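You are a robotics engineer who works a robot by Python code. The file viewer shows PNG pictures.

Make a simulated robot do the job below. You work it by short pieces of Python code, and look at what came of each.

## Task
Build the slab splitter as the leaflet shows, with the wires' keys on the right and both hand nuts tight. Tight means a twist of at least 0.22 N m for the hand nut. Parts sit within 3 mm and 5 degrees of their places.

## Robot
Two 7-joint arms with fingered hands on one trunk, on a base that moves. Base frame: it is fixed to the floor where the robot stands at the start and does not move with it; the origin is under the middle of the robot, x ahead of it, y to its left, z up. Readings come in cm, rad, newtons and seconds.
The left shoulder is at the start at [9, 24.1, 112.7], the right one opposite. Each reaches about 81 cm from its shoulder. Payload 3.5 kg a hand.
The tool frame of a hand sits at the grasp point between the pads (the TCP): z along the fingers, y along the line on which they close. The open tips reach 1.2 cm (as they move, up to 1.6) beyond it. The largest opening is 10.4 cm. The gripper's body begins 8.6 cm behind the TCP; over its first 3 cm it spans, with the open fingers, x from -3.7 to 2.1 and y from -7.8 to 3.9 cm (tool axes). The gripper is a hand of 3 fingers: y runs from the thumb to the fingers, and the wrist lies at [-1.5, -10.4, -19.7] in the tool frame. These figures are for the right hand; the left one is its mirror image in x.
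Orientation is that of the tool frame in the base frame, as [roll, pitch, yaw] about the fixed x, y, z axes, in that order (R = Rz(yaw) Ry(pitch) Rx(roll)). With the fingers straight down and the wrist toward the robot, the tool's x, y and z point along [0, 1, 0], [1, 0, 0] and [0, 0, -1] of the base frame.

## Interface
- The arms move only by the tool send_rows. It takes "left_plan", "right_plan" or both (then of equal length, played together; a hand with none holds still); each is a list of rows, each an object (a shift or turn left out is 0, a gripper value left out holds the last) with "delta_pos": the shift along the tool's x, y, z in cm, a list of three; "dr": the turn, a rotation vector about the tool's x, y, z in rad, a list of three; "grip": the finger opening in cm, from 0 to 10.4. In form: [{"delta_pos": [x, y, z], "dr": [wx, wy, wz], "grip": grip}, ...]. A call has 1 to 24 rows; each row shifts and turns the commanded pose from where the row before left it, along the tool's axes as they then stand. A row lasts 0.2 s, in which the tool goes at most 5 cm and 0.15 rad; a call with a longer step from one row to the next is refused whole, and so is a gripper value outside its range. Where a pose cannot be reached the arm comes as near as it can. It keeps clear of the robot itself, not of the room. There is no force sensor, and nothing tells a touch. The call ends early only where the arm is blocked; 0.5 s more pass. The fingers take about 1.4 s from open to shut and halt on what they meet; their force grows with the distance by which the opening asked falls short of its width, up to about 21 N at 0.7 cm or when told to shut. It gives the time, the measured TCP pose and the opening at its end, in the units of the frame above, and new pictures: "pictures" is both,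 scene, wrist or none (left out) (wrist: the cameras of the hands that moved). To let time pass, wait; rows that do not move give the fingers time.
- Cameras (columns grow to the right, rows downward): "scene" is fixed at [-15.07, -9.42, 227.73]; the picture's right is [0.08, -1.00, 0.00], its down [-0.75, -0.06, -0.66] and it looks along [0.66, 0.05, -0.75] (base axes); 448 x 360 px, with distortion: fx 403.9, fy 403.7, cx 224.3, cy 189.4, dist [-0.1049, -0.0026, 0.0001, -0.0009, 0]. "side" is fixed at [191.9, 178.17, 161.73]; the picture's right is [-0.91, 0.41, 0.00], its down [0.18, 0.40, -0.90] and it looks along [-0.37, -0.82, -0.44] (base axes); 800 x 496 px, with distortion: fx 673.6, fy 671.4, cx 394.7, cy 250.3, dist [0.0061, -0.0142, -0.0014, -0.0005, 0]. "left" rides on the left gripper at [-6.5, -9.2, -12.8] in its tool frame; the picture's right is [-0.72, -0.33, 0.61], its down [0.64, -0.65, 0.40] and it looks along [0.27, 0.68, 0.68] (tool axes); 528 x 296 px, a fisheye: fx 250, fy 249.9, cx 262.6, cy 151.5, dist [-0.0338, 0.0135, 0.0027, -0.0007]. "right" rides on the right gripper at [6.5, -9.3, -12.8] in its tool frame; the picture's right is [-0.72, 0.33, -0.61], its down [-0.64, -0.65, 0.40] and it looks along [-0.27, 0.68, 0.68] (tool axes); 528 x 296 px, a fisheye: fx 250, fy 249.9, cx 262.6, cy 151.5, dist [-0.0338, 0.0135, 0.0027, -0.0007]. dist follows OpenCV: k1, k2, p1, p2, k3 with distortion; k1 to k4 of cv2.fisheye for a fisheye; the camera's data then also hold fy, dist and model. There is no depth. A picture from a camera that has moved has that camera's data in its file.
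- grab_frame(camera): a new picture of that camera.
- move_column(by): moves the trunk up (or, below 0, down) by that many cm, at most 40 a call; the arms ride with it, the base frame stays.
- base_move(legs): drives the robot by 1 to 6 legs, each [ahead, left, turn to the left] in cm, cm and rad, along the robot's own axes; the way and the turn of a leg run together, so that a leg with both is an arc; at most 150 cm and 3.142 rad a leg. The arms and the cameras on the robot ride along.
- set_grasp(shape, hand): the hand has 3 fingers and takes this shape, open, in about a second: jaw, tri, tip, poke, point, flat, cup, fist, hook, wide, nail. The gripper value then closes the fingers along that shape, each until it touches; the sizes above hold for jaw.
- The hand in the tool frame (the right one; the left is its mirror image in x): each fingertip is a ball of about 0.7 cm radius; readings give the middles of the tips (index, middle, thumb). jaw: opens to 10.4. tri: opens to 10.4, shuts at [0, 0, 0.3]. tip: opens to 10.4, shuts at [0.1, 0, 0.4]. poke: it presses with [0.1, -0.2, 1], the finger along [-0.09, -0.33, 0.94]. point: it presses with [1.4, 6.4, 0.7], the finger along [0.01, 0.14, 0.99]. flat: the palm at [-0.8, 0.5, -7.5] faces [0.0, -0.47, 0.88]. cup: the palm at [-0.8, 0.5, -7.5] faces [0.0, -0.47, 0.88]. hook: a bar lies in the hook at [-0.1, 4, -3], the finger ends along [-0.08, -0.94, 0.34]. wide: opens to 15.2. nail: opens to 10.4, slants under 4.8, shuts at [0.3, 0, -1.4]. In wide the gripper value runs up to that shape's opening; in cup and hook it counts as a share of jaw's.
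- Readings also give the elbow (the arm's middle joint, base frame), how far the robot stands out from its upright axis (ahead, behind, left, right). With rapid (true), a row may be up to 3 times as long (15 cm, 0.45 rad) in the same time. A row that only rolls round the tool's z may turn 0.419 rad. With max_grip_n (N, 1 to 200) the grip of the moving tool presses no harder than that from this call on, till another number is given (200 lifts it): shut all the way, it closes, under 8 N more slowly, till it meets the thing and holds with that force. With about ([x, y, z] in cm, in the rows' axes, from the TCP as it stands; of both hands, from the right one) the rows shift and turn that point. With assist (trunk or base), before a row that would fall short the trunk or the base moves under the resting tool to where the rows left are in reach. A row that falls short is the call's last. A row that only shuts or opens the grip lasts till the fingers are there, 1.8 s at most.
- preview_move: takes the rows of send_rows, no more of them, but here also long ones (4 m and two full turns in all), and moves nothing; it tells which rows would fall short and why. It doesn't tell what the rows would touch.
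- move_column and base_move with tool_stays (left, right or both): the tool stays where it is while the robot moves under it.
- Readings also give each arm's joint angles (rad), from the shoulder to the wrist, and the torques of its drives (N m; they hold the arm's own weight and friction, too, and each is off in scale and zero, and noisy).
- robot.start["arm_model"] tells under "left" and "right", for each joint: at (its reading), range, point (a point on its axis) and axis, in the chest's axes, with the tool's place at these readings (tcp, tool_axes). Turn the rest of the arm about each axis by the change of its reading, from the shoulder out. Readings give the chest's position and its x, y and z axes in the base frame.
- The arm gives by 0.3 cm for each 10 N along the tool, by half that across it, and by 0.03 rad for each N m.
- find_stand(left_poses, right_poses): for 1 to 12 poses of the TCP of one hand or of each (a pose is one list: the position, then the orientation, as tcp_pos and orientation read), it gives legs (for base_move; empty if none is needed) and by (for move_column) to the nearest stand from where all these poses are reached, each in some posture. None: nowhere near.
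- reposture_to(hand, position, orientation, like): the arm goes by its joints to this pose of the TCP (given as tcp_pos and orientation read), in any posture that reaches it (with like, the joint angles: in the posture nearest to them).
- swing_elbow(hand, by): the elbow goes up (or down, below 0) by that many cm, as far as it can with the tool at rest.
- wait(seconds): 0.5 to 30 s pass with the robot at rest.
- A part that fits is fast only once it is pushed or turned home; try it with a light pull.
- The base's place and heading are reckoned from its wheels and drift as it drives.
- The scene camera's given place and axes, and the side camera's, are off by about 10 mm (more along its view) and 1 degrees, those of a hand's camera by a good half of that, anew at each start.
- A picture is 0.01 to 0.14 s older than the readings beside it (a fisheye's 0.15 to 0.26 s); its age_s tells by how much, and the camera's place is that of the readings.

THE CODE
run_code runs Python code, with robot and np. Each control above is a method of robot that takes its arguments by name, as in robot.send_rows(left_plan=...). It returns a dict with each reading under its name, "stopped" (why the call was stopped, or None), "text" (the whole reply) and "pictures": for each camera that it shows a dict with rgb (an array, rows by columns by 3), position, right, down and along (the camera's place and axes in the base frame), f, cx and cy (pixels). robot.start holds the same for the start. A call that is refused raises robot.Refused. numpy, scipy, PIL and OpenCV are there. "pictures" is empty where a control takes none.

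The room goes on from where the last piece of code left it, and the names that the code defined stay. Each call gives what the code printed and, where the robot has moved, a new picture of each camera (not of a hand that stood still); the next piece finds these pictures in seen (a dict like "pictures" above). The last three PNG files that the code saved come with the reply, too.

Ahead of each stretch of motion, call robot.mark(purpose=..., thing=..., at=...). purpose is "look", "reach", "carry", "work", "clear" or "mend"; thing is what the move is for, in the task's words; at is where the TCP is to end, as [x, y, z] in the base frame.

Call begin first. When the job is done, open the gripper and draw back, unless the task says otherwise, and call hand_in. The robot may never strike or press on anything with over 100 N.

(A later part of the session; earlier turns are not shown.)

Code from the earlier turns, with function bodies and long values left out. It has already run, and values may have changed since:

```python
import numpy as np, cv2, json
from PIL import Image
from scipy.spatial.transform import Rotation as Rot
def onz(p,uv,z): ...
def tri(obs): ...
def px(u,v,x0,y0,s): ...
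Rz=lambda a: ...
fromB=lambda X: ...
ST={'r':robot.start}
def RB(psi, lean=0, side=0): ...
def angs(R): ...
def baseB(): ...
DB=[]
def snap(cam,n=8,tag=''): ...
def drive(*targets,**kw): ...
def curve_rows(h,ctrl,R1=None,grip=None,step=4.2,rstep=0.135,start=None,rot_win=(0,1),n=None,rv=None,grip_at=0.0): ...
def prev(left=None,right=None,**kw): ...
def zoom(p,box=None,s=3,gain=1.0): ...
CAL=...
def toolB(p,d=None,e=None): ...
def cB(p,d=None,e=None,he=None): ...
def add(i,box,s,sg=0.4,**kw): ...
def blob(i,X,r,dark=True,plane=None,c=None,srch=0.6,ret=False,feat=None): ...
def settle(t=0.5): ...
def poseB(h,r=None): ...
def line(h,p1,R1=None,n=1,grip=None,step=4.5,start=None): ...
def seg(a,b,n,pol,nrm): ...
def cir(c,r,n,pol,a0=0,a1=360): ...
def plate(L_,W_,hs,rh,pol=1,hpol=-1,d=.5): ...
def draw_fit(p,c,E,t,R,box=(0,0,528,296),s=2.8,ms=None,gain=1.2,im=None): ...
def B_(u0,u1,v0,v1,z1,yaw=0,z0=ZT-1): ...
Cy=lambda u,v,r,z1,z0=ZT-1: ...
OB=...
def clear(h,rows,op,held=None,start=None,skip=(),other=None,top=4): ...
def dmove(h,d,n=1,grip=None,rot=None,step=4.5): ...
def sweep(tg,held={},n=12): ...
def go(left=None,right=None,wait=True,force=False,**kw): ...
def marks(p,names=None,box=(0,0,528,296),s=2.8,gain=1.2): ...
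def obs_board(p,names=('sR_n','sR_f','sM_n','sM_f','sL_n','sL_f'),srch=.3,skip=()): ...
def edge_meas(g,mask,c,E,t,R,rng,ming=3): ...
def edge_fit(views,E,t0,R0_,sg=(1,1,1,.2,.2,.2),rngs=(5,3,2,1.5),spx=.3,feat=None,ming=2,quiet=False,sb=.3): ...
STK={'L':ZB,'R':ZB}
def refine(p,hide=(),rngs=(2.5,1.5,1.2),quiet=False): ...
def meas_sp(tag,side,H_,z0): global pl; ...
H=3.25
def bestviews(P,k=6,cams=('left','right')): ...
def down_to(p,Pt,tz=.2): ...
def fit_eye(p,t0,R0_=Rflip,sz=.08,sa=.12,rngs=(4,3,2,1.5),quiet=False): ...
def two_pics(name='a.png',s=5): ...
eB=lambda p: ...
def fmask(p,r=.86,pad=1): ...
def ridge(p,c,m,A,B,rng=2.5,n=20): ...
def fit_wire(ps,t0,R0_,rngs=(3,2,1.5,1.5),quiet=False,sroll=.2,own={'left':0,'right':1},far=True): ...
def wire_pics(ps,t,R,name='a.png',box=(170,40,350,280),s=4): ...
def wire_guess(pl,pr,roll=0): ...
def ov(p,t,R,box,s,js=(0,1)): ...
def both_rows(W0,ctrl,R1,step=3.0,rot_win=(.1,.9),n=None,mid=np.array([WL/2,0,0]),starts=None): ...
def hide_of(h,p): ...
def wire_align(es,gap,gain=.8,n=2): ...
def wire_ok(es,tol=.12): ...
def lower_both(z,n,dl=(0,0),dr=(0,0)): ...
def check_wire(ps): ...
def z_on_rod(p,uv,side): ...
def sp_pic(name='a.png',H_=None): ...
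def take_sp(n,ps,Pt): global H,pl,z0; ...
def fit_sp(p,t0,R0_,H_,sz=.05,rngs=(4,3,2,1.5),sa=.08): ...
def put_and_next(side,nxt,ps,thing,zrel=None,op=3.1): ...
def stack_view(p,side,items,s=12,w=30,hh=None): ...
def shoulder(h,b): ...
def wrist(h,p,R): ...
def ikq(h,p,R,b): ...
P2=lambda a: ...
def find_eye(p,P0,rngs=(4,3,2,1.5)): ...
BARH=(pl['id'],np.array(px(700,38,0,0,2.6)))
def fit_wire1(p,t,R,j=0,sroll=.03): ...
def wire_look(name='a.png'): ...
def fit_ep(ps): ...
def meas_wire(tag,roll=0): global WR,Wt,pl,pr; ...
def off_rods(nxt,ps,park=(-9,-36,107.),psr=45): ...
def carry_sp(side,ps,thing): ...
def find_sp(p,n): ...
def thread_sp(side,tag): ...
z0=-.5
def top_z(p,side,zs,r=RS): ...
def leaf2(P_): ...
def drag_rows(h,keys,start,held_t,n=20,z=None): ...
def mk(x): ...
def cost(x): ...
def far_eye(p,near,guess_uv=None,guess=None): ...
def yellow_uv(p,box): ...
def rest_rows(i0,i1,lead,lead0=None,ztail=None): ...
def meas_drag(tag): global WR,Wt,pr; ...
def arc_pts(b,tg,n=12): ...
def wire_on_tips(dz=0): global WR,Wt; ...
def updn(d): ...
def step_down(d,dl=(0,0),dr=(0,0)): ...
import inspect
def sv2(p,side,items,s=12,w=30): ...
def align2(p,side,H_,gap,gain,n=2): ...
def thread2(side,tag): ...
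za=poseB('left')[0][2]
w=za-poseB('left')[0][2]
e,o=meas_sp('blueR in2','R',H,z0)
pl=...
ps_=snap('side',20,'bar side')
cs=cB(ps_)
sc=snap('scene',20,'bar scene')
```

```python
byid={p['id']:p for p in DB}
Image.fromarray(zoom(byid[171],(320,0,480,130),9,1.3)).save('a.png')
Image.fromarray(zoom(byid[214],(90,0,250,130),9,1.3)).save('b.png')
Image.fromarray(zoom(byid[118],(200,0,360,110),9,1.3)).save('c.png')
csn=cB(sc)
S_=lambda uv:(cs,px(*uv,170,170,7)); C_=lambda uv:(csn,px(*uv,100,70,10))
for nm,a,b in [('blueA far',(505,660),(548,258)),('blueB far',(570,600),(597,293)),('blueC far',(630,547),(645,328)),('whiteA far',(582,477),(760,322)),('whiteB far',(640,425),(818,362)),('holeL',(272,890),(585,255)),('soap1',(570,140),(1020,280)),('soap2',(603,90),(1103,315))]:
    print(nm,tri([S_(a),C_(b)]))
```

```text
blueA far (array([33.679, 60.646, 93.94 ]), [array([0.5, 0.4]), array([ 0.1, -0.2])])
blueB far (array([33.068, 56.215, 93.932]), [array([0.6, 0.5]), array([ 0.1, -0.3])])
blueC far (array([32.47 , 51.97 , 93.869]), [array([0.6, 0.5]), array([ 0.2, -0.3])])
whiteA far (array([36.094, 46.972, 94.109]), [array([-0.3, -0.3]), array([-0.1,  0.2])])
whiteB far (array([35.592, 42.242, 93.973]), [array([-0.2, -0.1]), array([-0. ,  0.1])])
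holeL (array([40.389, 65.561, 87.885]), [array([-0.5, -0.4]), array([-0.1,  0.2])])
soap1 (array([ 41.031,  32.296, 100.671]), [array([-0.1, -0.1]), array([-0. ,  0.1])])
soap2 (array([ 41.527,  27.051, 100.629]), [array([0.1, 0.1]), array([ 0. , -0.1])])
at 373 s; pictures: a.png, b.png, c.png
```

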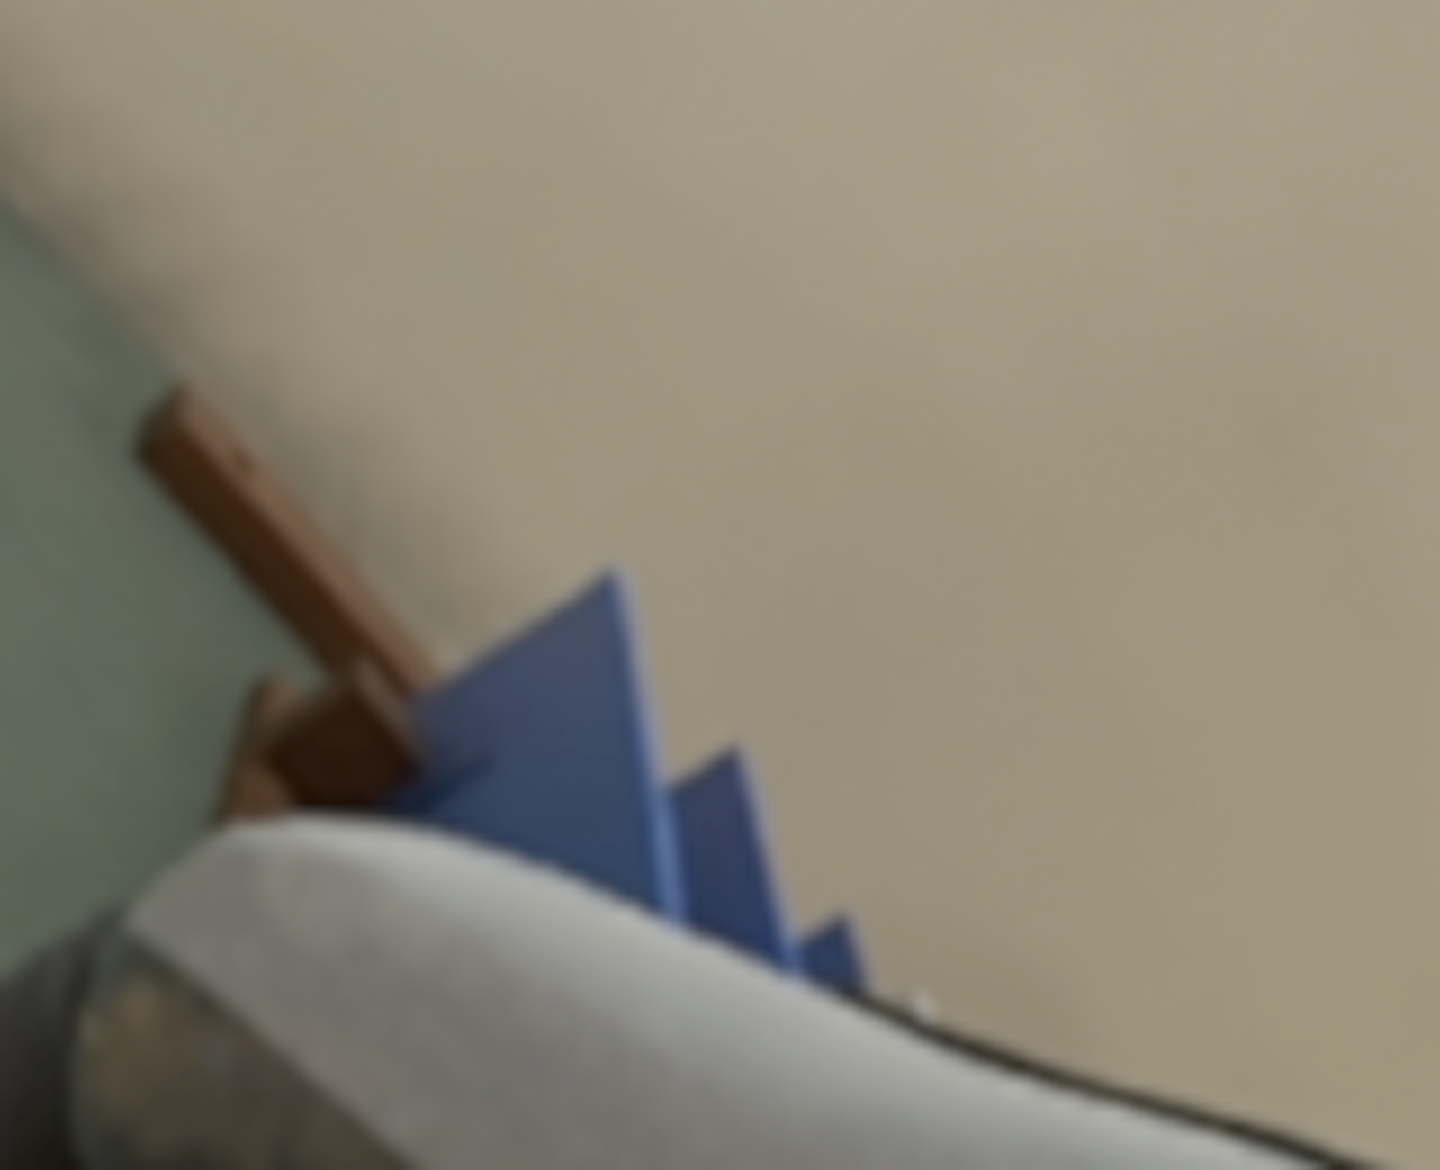

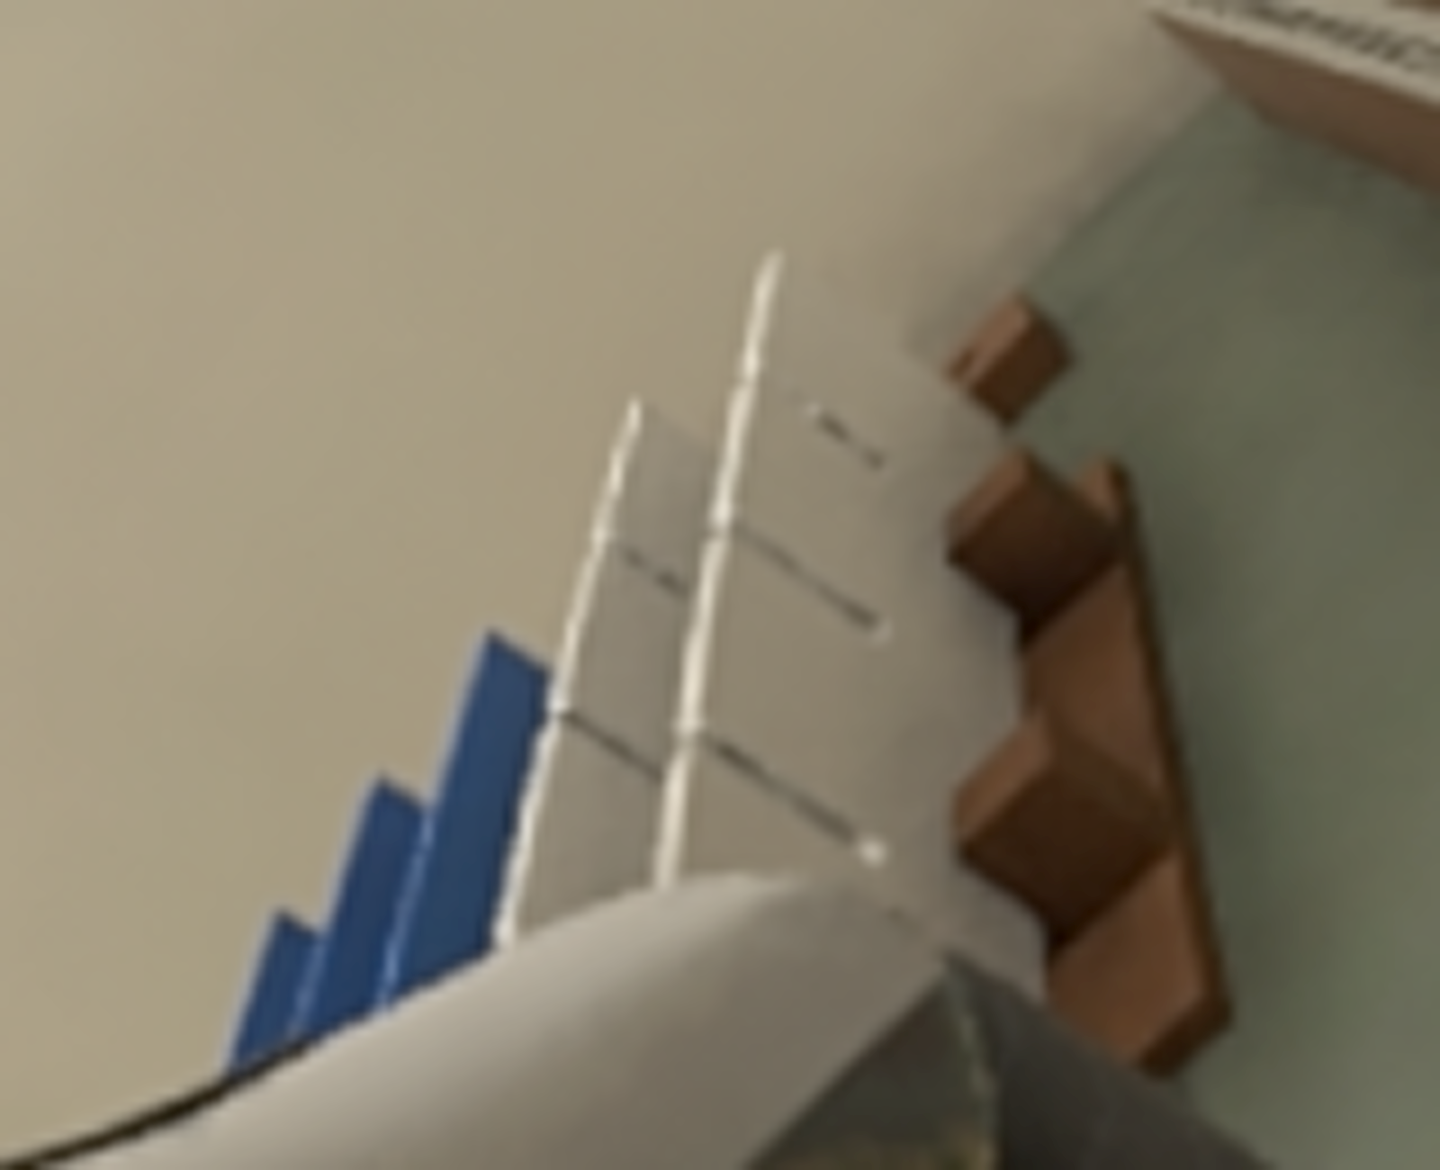

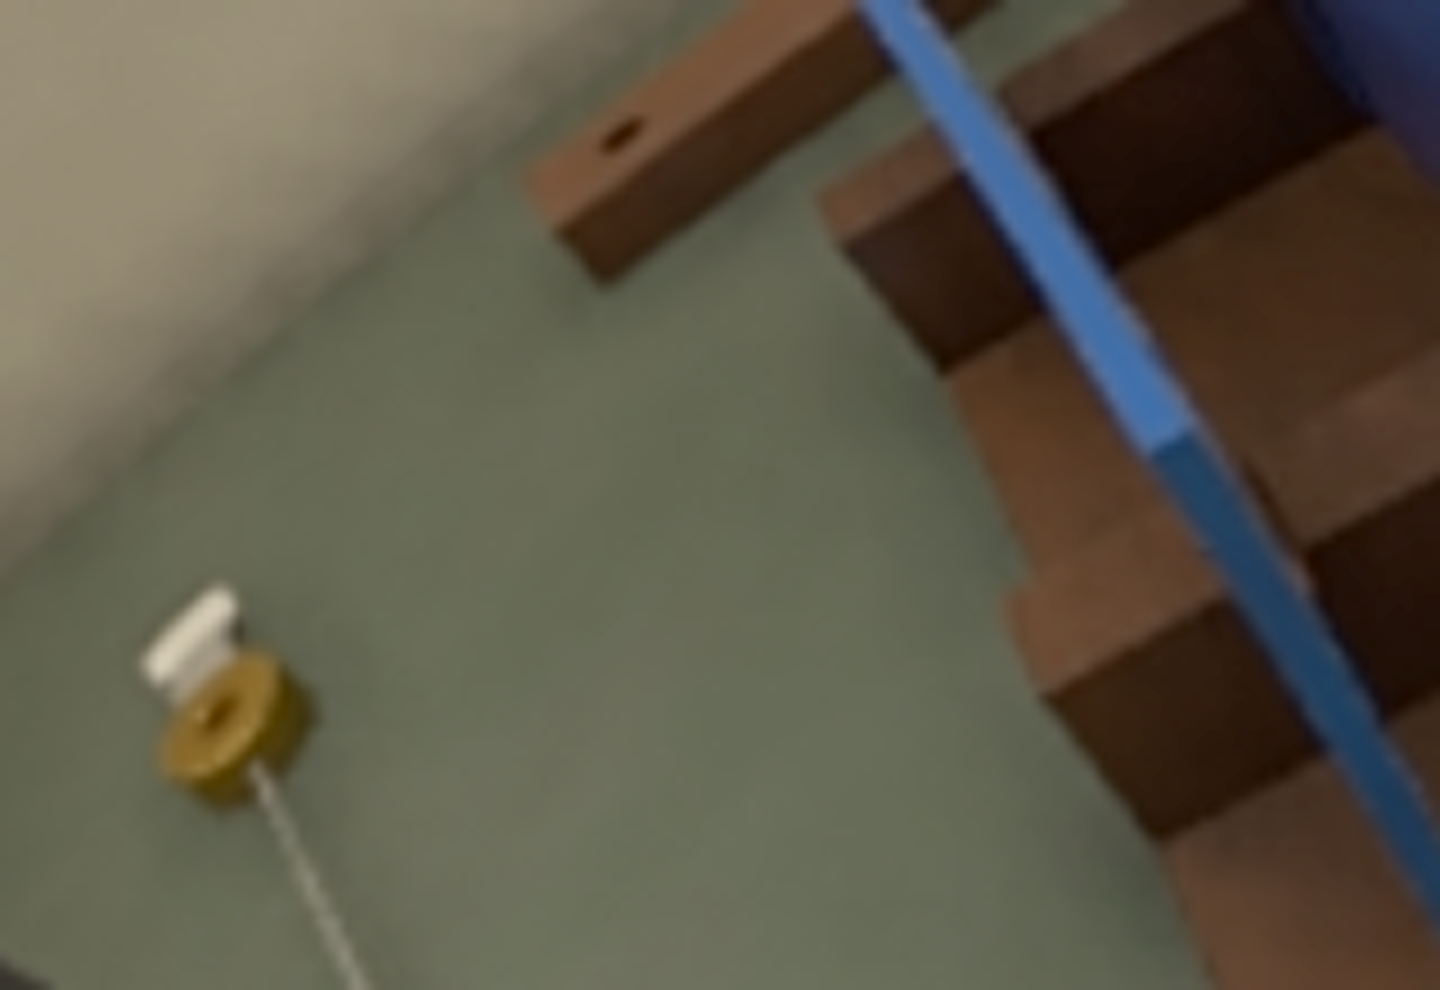

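```python
print(baseB(), ST['r']['trunk travel left (down, up)'], ST['r']['stands out'], ST['r']['chest position'])
```

```text
[-44.73   -4.81   -0.063] [-36.6, 38.8] [50.9, 24.0, 32.1, 60.9] [64.62, 31.24, 127.07]
at 373 s; pictures: none, as the robot has not moved
```

```python
import re
def yaw_scan(h,P,a0,a1,step=-15):
    p,R=poseB(h); rows=[]
    cur=angs(R)[0]; pc,Rc=p,R
    seq=[(np.array(P),cur)]+[(np.array(P),a) for a in np.linspace(cur,a0,3)[1:]]+[(np.array(P),a) for a in np.arange(a0+step,a1+step/2,step)]
    for pn,a in seq[:24]:
        Rn=RB(a); rows.append({'delta_pos':[float(x) for x in Rc.T@(pn-pc)],'dr':[float(x) for x in Rot.from_matrix(Rc.T@Rn).as_rotvec()]}); pc,Rc=pn,Rn
    t=prev(**{h:rows}); return t,[round(a) for _,a in seq]
for dv in (-11.5,0,11.5,25):
  for du in (0,5):
    t,s=yaw_scan('left',[du,dv,103],60,-165); print(du,dv,s,'\n   ',t[:420])
```

```text
0 -11.5 [-24, 18, 60, 45, 30, 15, 0, -15, -30, -45, -60, -75, -90, -105, -120, -135, -150, -165] 
    every row is in reach
left fingertips at the last pose, as now bent (base frame): [[95.2, 5.1, 102.6], [94.6, 3.5, 102.6], [99.5, 3.2, 102.7]]
5 -11.5 [-24, 18, 60, 45, 30, 15, 0, -15, -30, -45, -60, -75, -90, -105, -120, -135, -150, -165] 
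    left hand would fall short: row 16, 17, 18 (row 16: the arm is stretched; short by 0.0 cm and 0.052 rad; no clear posture reaches the last pose from here; it does with the base 7.1 cm ahead and -7.1 to the left; it does with the tool turned by [-0.454, -0.244, 0.0] rad about the base axes; with assist the robot looks for a place from which the rows are in reach)
left fingertips at the last pose, as now bent (base fra
0 0 [-24, 18, 60, 45, 30, 15, 0, -15, -30, -45, -60, -75, -90, -105, -120, -135, -150, -165] 
    every row is in reach
left fingertips at the last pose, as now bent (base frame): [[101.2, 14.9, 102.7], [100.6, 13.3, 102.6], [105.4, 13.1, 102.7]]
5 0 [-24, 18, 60, 45, 30, 15, 0, -15, -30, -45, -60, -75, -90, -105, -120, -135, -150, -165] 
    every row is in reach
left fingertips at the last pose, as now bent (base frame): [[105.5, 12.3, 102.6], [104.9, 10.7, 102.6], [109.7, 10.5, 102.7]]
0 11.5 [-24, 18, 60, 45, 30, 15, 0, -15, -30, -45, -60, -75, -90, -105, -120, -135, -150, -165] 
    every row is in reach
left fingertips at the last pose, as now bent (base frame): [[107.1, 24.8, 102.7], [106.6, 23.2, 102.7], [111.4, 22.9, 102.8]]
5 11.5 [-24, 18, 60, 45, 30, 15, 0, -15, -30, -45, -60, -75, -90, -105, -120, -135, -150, -165] 
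    every row is in reach
left fingertips at the last pose, as now bent (base frame): [[111.4, 22.2, 102.7], [110.8, 20.6, 102.7], [115.7, 20.3, 102.8]]
0 25 [-24, 18, 60, 45, 30, 15, 0, -15, -30, -45, -60, -75, -90, -105, -120, -135, -150, -165] 
    every row is in reach
left fingertips at the last pose, as now bent (base frame): [[114.1, 36.3, 102.7], [113.6, 34.7, 102.7], [118.4, 34.4, 102.8]]
5 25 [-24, 18, 60, 45, 30, 15, 0, -15, -30, -45, -60, -75, -90, -105, -120, -135, -150, -165] 
    every row is in reach
left fingertips at the last pose, as now bent (base frame): [[118.4, 33.7, 102.7], [117.8, 32.1, 102.7], [122.7, 31.8, 102.8]]
at 373 s; pictures: scene, side
```

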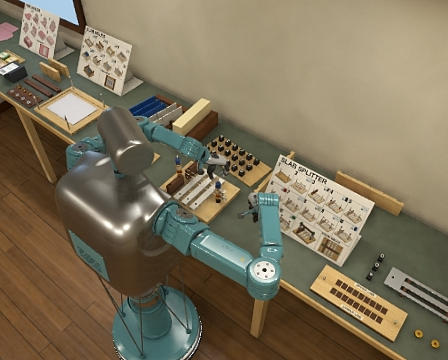

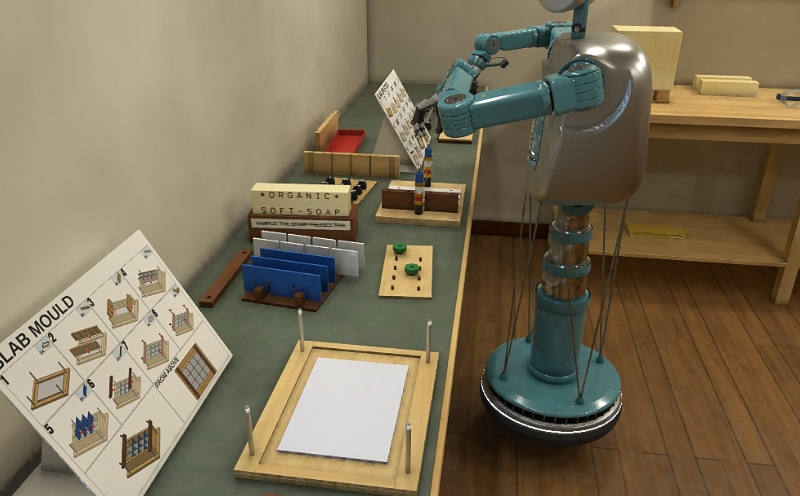

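```python
for b in [(-39.5,40,-38),(-39.5,42,-45),(-38,38,-40),(-39.5,40,-30),(-39.5,35,-30),(-39.5,44,-50)]:
    print(b,[ikq('left',np.array([40.7,53.4,87.3]),RB(0,l),b) for l in (0,8)], ikq('left',np.array([40.7,53.4,98]),RB(0,0),b))
for p in DB:
    if p['cam']=='left' and p['id']<45 and 'C' in p['tag']:
        P_,R_=toolB(p); print(p['id'],p['tag'],P_.round(2),angs(R_).round(1),p['r']['left_opening'],np.round(p['r']['left_joint angles'],2))
```

```text
(-39.5, 40, -38) [(0.0, 0.86, 51.9), (0.0, 1.03, 50.1)] (0.0, 1.06, 48.8)
(-39.5, 42, -45) [(0.0, 1.01, 50.5), (0.0, 1.15, 48.8)] (0.0, 1.09, 47.4)
(-38, 38, -40) [(0.0, 1.03, 50.2), (0.0, 1.16, 48.5)] (0.0, 1.11, 47.0)
(-39.5, 40, -30) [(0.0, 0.57, 53.8), (0.0, 0.81, 52.0)] (0.0, 0.92, 50.8)
(-39.5, 35, -30) [(0.0, 0.59, 53.9), (0.0, 0.82, 52.1)] (0.0, 0.92, 50.9)
(-39.5, 44, -50) [(0.0, 1.09, 49.8), (0.0, 1.22, 48.1)] (0.0, 1.09, 46.5)
32 C high [36.33 -7.11 99.05] [-1.2  2.  -0.2] 6.81 [ 1.22  1.24 -1.29  1.48  0.86 -1.04  1.08]
34 C low [41.07 -5.57 88.94] [-0.2  2.1  0.1] 6.81 [ 1.09  1.01 -1.3   0.98  0.86 -0.74  0.96]
35 C grip [41.09 -5.66 87.33] [0.3 2.  0.1] 1.75 [ 1.07  0.98 -1.3   0.93  0.85 -0.7   0.96]
36 C over [ 2.14 -5.63 92.13] [-96.5   3.   -0.1] 1.57 [ 0.88  1.78 -1.57  2.24  1.99 -0.35 -1.11]
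38 C near [ 2.6  -5.82 91.03] [-96.4   4.2  -0.6] 1.59 [ 0.9   1.74 -1.62  2.19  2.1  -0.34 -1.24]
39 C in [ 2.46 -5.8  89.94] [-96.3   2.7  -0.9] 1.61 [ 0.87  1.71 -1.6   2.17  2.01 -0.33 -1.15]
40 C in2 [ 2.47 -5.88 89.58] [-95.4   2.7  -0.9] 1.61 [ 0.85  1.7  -1.6   2.17  1.99 -0.3  -1.13]
41 C done [  9.88  -1.95 106.79] [-85.    0.3  -0.1] 3.49 [ 1.09  2.01 -1.22  2.17  2.17 -0.82 -0.88]
at 373 s; pictures: none, as the robot has not moved
```

```python
for k in ('divid','divid2','rack'): OB['old_'+k]=OB.pop(k)
OLD={k:OB.pop(k) for k in list(OB) if k.startswith('old_')}
def plateOB(far,L_,yaw=-6.5):
    d=np.array([np.cos(np.radians(yaw)),np.sin(np.radians(yaw))]); c=np.array(far)-d*L_/2
    return B_(c[0]-L_/2-.4,c[0]+L_/2+.4,c[1]-.6,c[1]+.6,94.3,np.radians(yaw))
```

```text
at 373 s; pictures: none, as the robot has not moved
```

```python
def plateOB(far,L_,yaw=-6.5):
    d=np.array([np.cos(np.radians(yaw)),np.sin(np.radians(yaw))]); c=np.array(far)-d*L_/2
    return B_(c[0]-L_/2-.4,c[0]+L_/2+.4,c[1]-.6,c[1]+.6,94.3,yaw)
for n,f,L_ in [('blueA',(33.9,60.5),18.6),('blueB',(33.3,56.2),18.6),('blueC',(32.7,52),18.6),('whiteA',(36.1,47),25),('whiteB',(35.6,42.2),25)]: OB[n]=plateOB(f,L_)
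OB['rack']=B_(15,33.2,40,64.5,90,-6.5); OB['soap2']=B_(14,44.5,21,33,100.9)
OB['stackL']=Cy(0,11.43,1.3,100.4); OB['stackR']=Cy(0,-11.57,1.3,100.4)
BARC=np.array([40.7,53.4,87.5])
p,R=poseB('left')
rows=curve_rows('left',[p+[0,0,3.5],p+[3,6,6],np.array([5,3,111.])],RB(10),grip=4.6,grip_at=.4,rot_win=(.2,1)); print(len(rows),clear('left',rows,3.2),prev(rows))
robot.mark(purpose='reach',thing='top bar',at=list(fromB(np.array([40.7,53.4,87.3]))))
go(rows,wait=False)
tg=(-39.7,40,-38); print(arc_pts(baseB(),tg)); sweep(tg)
```

```text
6 [('rodR', (2.28, 0, 0)), ('stackR', (4.11, 0, 0)), ('rodL', (11.09, 5, 2)), ('stackL', (12.21, 5, 2))] every row is in reach
left fingertips at the last pose, as now bent (base frame): [[110.8, 12.3, 110.6], [111.5, 13.9, 110.6], [106.7, 14.6, 110.8]]
left [  5.054   3.108 111.098] [10.21 -0.17  0.12] open 4.53 elb [-11.  29. 123.] t 375.1
[[-45.5, -1.1], [-46.0, 2.7], [-46.3, 6.6], [-46.4, 10.4], [-46.3, 14.2], [-46.0, 18.0], [-45.4, 21.8], [-44.7, 25.6], [-43.7, 29.3], [-42.6, 32.9], [-41.2, 36.5], [-39.7, 40.0]]
left ends [  4.4  15.6 111.1] [-28.  -0.   0.] [('rodL', (7.27, 7, 2)), ('stackL', (9.61, 8, 2)), ('soap2', (12.3, 11, 1))]
right ends [-30.7  -6.5 107.1] [ 7.  0. -0.] [('leaflet', (9.83, 0, 17)), ('table', (19.86, 0, 0)), ('leafsup', (19.89, 0, 4))]
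at 375 s; pictures: scene, left, side
```

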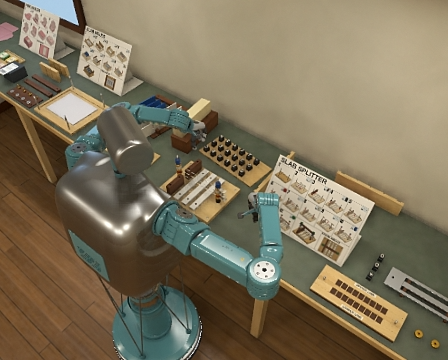

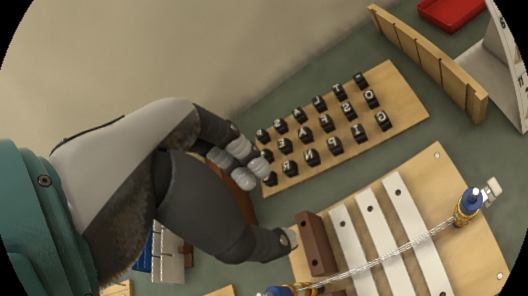

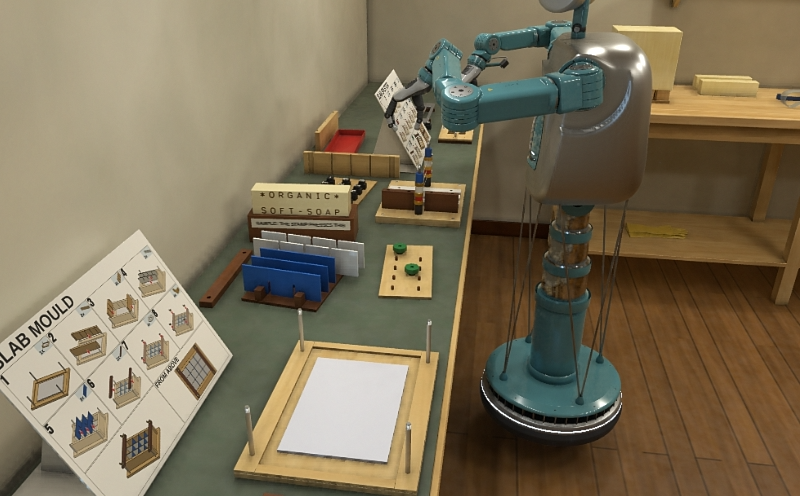

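```python
r=drive(tg); print(r['stopped'],baseB()); settle()
pl=snap('left',14,'bar stand'); pr=snap('right',14,'bar stand')
names=['sR_n','sR_f','sM_n','sM_f','sL_n','sL_f','screwFR','screwFL','green1','green2']+[n for n in CAL['X'] if n.startswith('screwN') or n.startswith('tp')]
print([n for n in CAL['X'] if '#' not in n])
Image.fromarray(marks(pl,names)).save('a.png'); Image.fromarray(marks(pr,names)).save('b.png')
```

```text
None [-39.925  40.491 -36.389]
['eyeA_L', 'eyeA_R', 'rodR_b', 'rodL_b', 'rodL_t', 'brd_FL', 'brd_BL', 'brd_BR', 'brd_FR', 'eyeB_near', 'eyeB_far', 'eyeC_r', 'eyeC_l', 'green1', 'green2', 'fenceA_h1', 'fenceA_h2', 'slatA_h1', 'slatA_h2', 'mould_a', 'mould_b', 'mould_c', 'tray_a', 'tray_b', 'tray_c', 'fenceB_h1', 'fenceB_h2', 'leaf_TL', 'leaf_TR', 'leaf_BL', 'leaf_BR', 'stamp_c', 'stamp_d', 'slatC_h1', 'slatC_h2', 'stamp_e', 'slatB_h1', 'slatB_h2', 'star', 'O1', 'O2', 'foot', 'gray_h', 'slatA2_h1', 'slatA2_h2', 'p_n0', 'p_n1', 'p_n2', 'p_f0', 'p_f1', 'p_f2', 'q0', 'q1', 'q2', 'screwFL', 'rodR_t', 'q3', 'sM_n', 'sM_f', 'hB_n', 'hB_f', 'sL_n', 'sL_f', 'sR_n', 'sR_f', 'screwFR', 'screwBR', 'tray_d', 'red1', 'white1', 'black1', 'black2', 'red2', 'blue1', 'white2', 'blue2']
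at 379 s; pictures: scene, right, left, side, a.png, b.png
```

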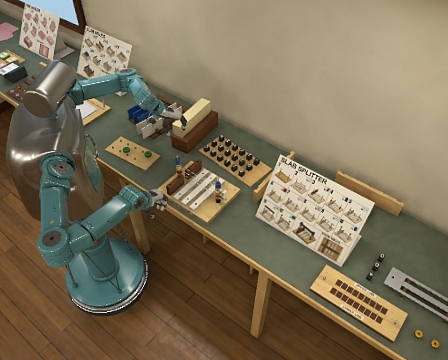

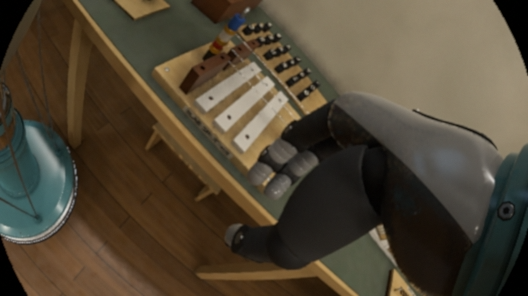

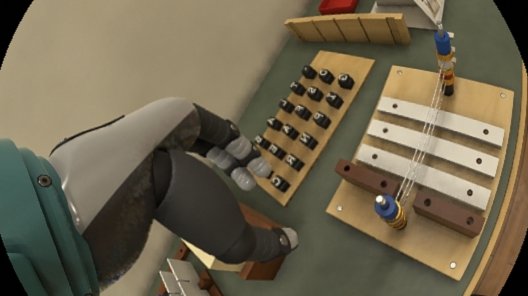

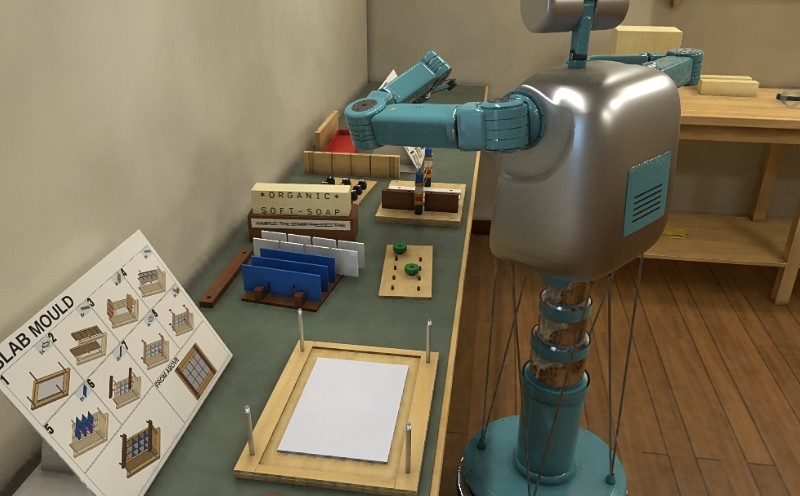

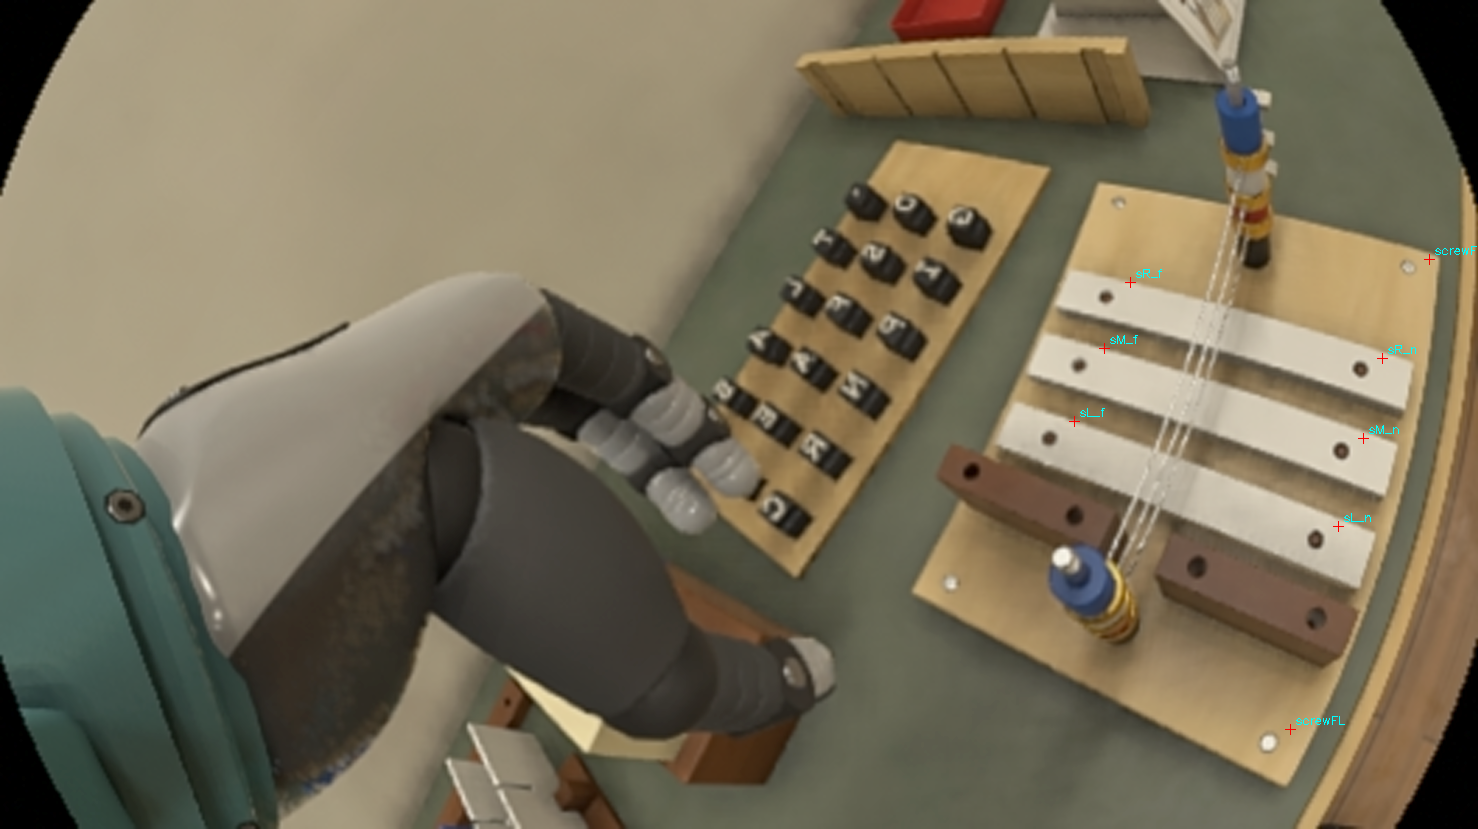

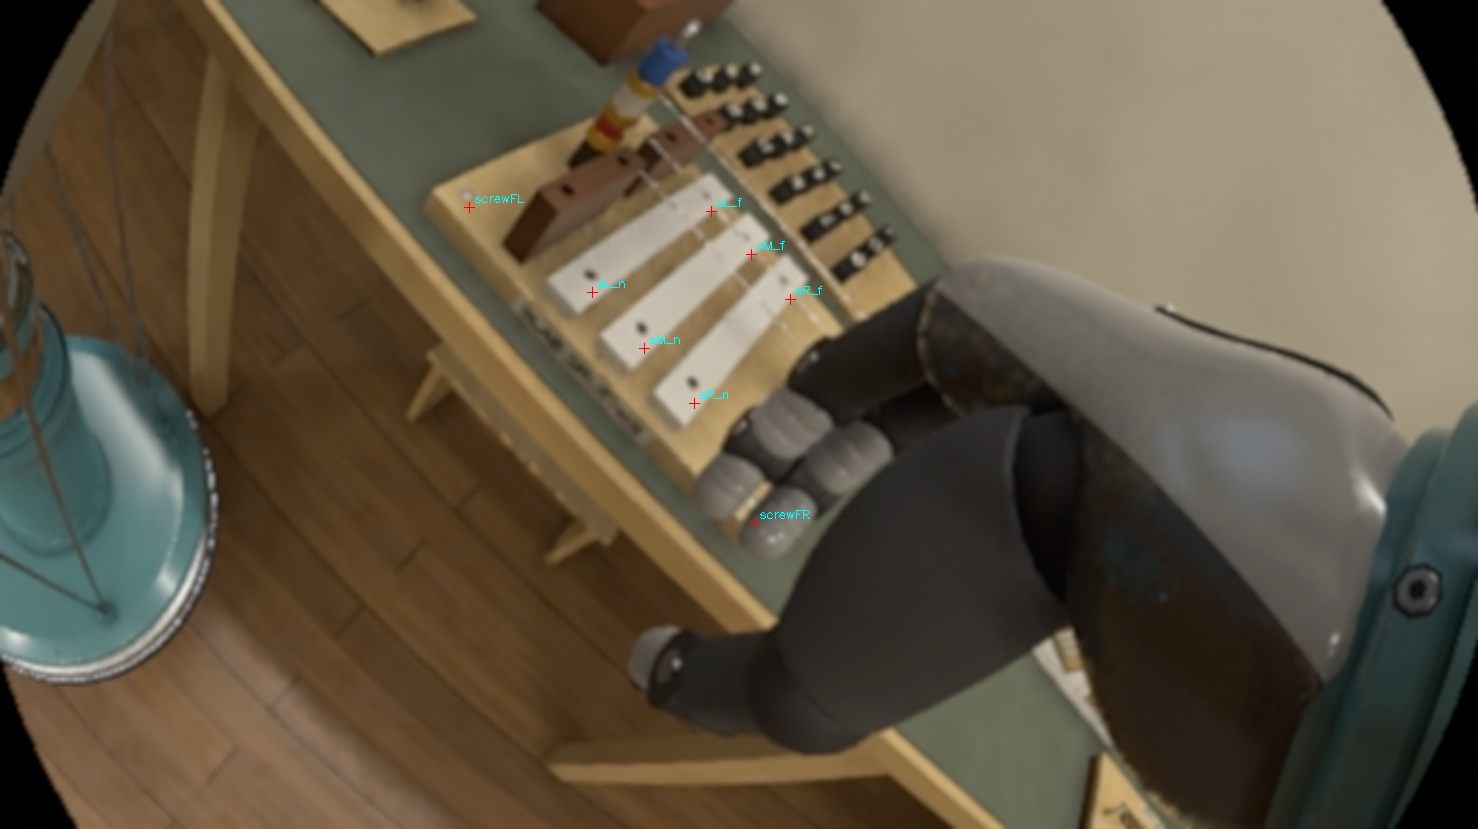

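```python
add(pl['id'],(0,0),2.8,.4,sR_f=(1105,296),sM_f=(1078,365),sL_f=(1049,438),sR_n=(1360,369),sM_n=(1341,451),sL_n=(1315,539),screwFR=(1408,267),screwFL=(1268,742))
add(pr['id'],(0,0),2.8,.6,sL_n=(590,274),sM_n=(642,328),sR_n=(692,382),screwFL=(468,195))
fit_ep([pl,pr]); print(obs_board(pl,('sR_n','sR_f','sM_n','sM_f','sL_n','sL_f','screwFR','screwFL'))); fit_ep([pl,pr]); X=CAL['X']
print(baseB(),poseB('left')[0],angs(poseB('left')[1]))
cl=cB(pl)
print('barR hole',onz(cl,np.array([px(507,702,0,0,2.8)]),87.5))
print(ikq('left',np.array([40.7,53.4,87.3]),RB(0,2),baseB()))
```

```text
('ep', 10) [104.5653, 14.2534, -0.5217] sd [0.0471, 0.0458, 0.0024]
pic 223 left bar stand 8 med 0.22 [ 0.    -0.011 -0.007 -0.     0.     0.   ] []
pic 224 right bar stand 4 med 0.08 [-0.     0.011  0.004  0.    -0.     0.   ] []
['sR_n', 'sR_f', 'sM_n', 'sM_f', 'sL_n', 'sL_f', 'screwFL']
('ep', 10) [104.564, 14.2647, -0.5214] sd [0.0436, 0.0424, 0.0018]
pic 223 left bar stand 8 med 0.16 [ 0.001 -0.012 -0.014  0.     0.     0.   ] []
pic 224 right bar stand 4 med 0.10 [-0.001  0.012  0.004  0.    -0.     0.   ] []
[-39.993  40.242 -37.734] [  4.426  16.016 111.099] [-27.722  -0.062   0.16 ]
barR hole [[40.758 42.345 87.5  ]]
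(0.0, 0.86, 51.9)
at 379 s; pictures: none, as the robot has not moved
```

```python
hv=np.array([40.4,53.4,93.5])
rows=curve_rows('left',[[14,42,112],[39.5,53.4,112],[40.4,53.4,103],hv],RB(0,2),rot_win=(0,.7)); c_=clear('left',rows,4.6,top=6); print(len(rows),c_); print(prev(rows))
print(clear('left',line('left',[40.7,53.4,87.3],start=(hv,RB(0,2)),n=3),4.6,start=(hv,RB(0,2)),top=6))
assert c_[0][1][0]>1.2
go(rows)
pl=snap('left',14,'bar hover'); Image.fromarray(zoom(pl,None,2.8,1.2)).save('a.png')
```

```text
15 [('wall', (1.78, 14, 5)), ('blueC', (2.66, 14, 11)), ('blueB', (2.79, 14, 11)), ('rack', (4.24, 14, 2)), ('whiteA', (4.9, 14, 11)), ('blueA', (5.96, 14, 11))]
every row is in reach
left fingertips at the last pose, as now bent (base frame): [[168.4, 38.4, 93.2], [169.3, 39.9, 93.2], [163.5, 41.9, 93.1]]
[('table', (-0.01, 2, 2)), ('wall', (1.48, 2, 5)), ('blueC', (2.36, 1, 13)), ('rack', (2.42, 2, 12)), ('blueB', (2.64, 1, 13)), ('whiteA', (3.76, 2, 20))]
left [40.21  53.43  93.643] [-0.19  1.9   0.15] open 4.53 elb [  6.  68. 120.] t 382.8
at 383 s; pictures: scene, left, side, a.png
```

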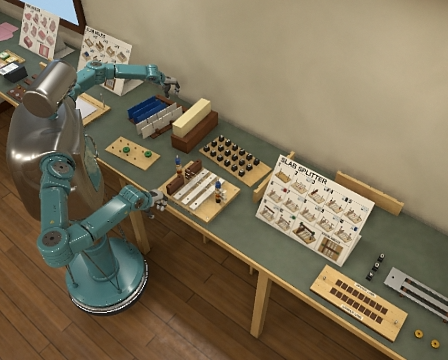

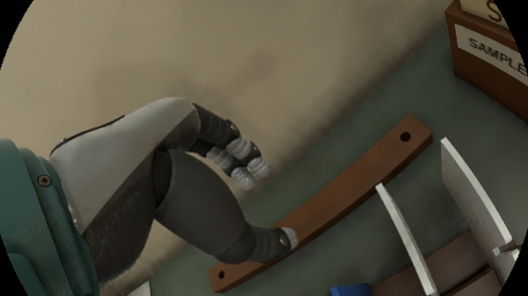

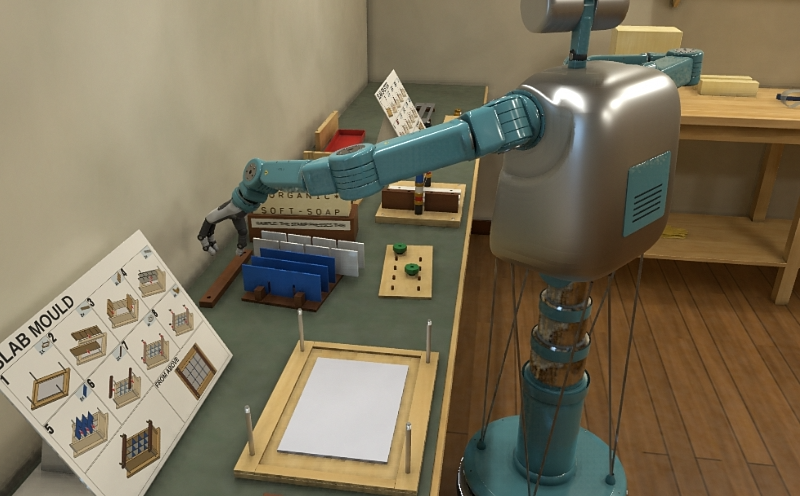

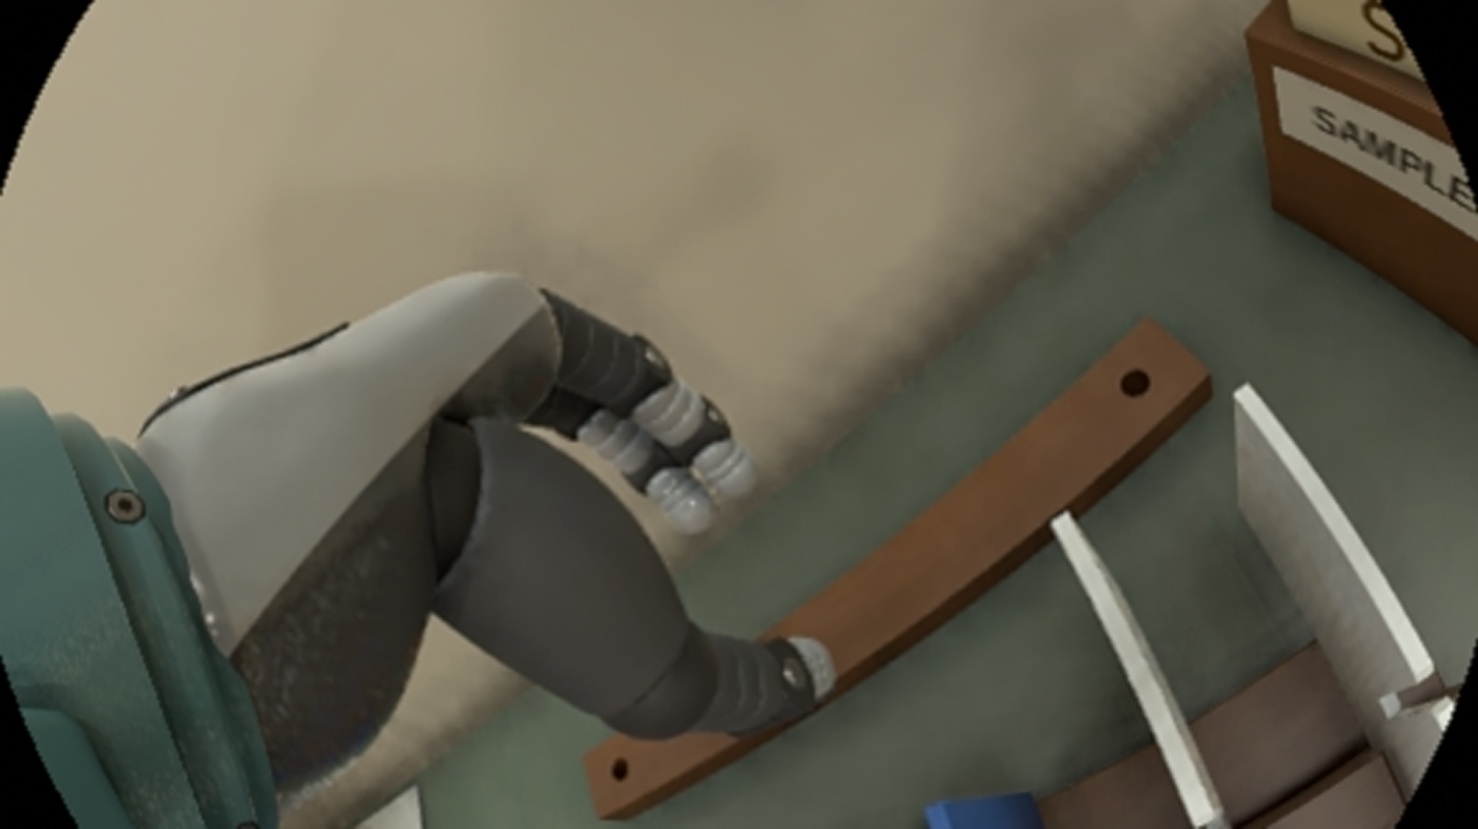

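```python
PBH=pl; cl=cB(pl)
Q=lambda uv,z:onz(cl,np.array([px(*uv,0,0,2.8)]),z)[0]
for z in (87.3,87.45,87.6):
    a,b=Q((1135,382),z),Q((619,769),z); print(z,a,b,np.linalg.norm(a-b))
z=87.45
for uv in [(1149,315),(1211,375),(584,757),(598,806)]: print(Q(uv,z))
print('bottom',Q((1212,397),86.05),Q((603,820),86.05))
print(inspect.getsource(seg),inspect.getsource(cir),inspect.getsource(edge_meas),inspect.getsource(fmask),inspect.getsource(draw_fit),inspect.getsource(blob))
```

```text
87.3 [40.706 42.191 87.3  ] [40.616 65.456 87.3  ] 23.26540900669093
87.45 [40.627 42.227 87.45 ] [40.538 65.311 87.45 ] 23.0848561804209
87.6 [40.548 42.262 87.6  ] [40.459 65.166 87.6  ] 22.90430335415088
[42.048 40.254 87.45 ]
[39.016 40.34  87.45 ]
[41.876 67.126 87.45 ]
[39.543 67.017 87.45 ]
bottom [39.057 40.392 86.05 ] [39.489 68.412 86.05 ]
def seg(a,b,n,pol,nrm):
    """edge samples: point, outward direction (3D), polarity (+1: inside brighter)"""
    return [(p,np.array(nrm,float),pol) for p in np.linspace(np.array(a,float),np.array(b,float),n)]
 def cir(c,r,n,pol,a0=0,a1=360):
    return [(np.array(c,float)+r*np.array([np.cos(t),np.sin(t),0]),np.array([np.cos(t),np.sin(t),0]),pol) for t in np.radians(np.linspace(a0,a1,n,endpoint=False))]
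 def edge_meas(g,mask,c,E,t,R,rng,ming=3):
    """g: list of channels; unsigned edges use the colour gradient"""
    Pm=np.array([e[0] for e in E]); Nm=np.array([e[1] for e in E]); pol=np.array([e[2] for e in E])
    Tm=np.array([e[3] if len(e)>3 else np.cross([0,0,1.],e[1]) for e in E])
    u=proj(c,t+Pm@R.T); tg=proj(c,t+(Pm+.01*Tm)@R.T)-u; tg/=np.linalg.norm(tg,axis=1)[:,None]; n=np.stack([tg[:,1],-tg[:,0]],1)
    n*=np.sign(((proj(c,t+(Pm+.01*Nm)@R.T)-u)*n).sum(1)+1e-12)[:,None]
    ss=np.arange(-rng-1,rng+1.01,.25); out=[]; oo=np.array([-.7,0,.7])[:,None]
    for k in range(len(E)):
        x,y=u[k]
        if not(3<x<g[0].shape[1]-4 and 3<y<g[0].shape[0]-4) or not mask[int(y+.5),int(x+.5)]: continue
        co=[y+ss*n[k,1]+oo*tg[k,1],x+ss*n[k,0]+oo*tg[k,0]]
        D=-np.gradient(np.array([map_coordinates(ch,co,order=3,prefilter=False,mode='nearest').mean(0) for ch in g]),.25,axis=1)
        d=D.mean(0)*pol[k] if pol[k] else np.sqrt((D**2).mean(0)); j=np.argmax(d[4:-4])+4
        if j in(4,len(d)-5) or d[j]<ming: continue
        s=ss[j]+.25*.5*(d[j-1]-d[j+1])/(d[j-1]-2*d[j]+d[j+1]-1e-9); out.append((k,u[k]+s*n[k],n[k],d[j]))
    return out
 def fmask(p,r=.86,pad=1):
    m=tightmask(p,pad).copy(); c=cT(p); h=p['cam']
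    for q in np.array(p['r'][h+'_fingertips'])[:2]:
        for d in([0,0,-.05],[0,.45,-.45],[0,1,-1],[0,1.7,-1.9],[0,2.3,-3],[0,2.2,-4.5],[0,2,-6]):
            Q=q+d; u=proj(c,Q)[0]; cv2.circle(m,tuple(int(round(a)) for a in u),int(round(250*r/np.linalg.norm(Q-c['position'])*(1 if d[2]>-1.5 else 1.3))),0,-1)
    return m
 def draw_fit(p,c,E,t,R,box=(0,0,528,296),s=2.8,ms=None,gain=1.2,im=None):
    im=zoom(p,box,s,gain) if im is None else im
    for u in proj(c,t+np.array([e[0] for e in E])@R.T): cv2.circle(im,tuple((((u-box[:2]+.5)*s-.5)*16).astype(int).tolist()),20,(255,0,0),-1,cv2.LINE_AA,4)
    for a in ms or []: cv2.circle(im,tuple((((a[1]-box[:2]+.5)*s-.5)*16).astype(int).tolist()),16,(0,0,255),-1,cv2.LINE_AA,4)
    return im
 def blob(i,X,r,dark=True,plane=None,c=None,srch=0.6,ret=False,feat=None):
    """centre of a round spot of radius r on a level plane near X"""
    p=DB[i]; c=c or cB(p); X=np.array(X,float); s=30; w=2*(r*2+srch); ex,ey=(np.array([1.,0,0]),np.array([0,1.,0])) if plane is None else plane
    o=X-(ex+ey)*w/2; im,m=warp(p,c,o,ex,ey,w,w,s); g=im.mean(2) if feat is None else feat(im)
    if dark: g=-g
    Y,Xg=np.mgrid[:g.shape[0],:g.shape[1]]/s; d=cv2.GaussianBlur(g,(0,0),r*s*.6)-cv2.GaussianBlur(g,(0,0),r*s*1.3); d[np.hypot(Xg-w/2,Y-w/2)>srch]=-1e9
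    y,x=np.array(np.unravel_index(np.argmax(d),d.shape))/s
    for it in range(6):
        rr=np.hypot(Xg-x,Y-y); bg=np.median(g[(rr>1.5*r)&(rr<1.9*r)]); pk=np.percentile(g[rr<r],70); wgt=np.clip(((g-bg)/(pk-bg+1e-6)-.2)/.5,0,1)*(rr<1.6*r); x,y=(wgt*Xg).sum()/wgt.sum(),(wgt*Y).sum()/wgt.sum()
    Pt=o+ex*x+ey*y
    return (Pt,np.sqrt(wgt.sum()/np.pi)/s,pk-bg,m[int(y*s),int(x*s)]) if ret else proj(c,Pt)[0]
at 383 s; pictures: none, as the robot has not moved
```

```python
BW,BL,BT=3.0,27.0,1.45
def bar_edges(W_=BW,L_=BL,rh=.47):
    # model: x along the bar, top face z=0; with x=+v, y=-u is the near side
    return plate(L_,W_,(-11.5,11.5),rh,pol=0,hpol=-1,d=.5)
RBAR=Rz(np.radians(90))
m=fmask(pl)
t,R=edge_fit([(pl,cl,m)],bar_edges(),np.array([40.55,53.75,87.5]),RBAR,sg=(.4,.4,.15,.003,.003,.02),rngs=(2.5,1.5,1.2))
print(t,Rot.from_matrix(R).as_euler('xyz',degrees=True))
Image.fromarray(draw_fit(pl,cl,bar_edges(),t,R,box=(190,95,450,296),s=5.5)).save('a.png')
tb,Rb_=t,R
```

```text
fit n [112] med px 0.08 bias 0.09 sd [0.011 0.015 0.018] [0.15 0.13 0.07]
[40.56  53.763 87.442] [ 0.014 -0.015 90.206]
at 383 s; pictures: a.png
```

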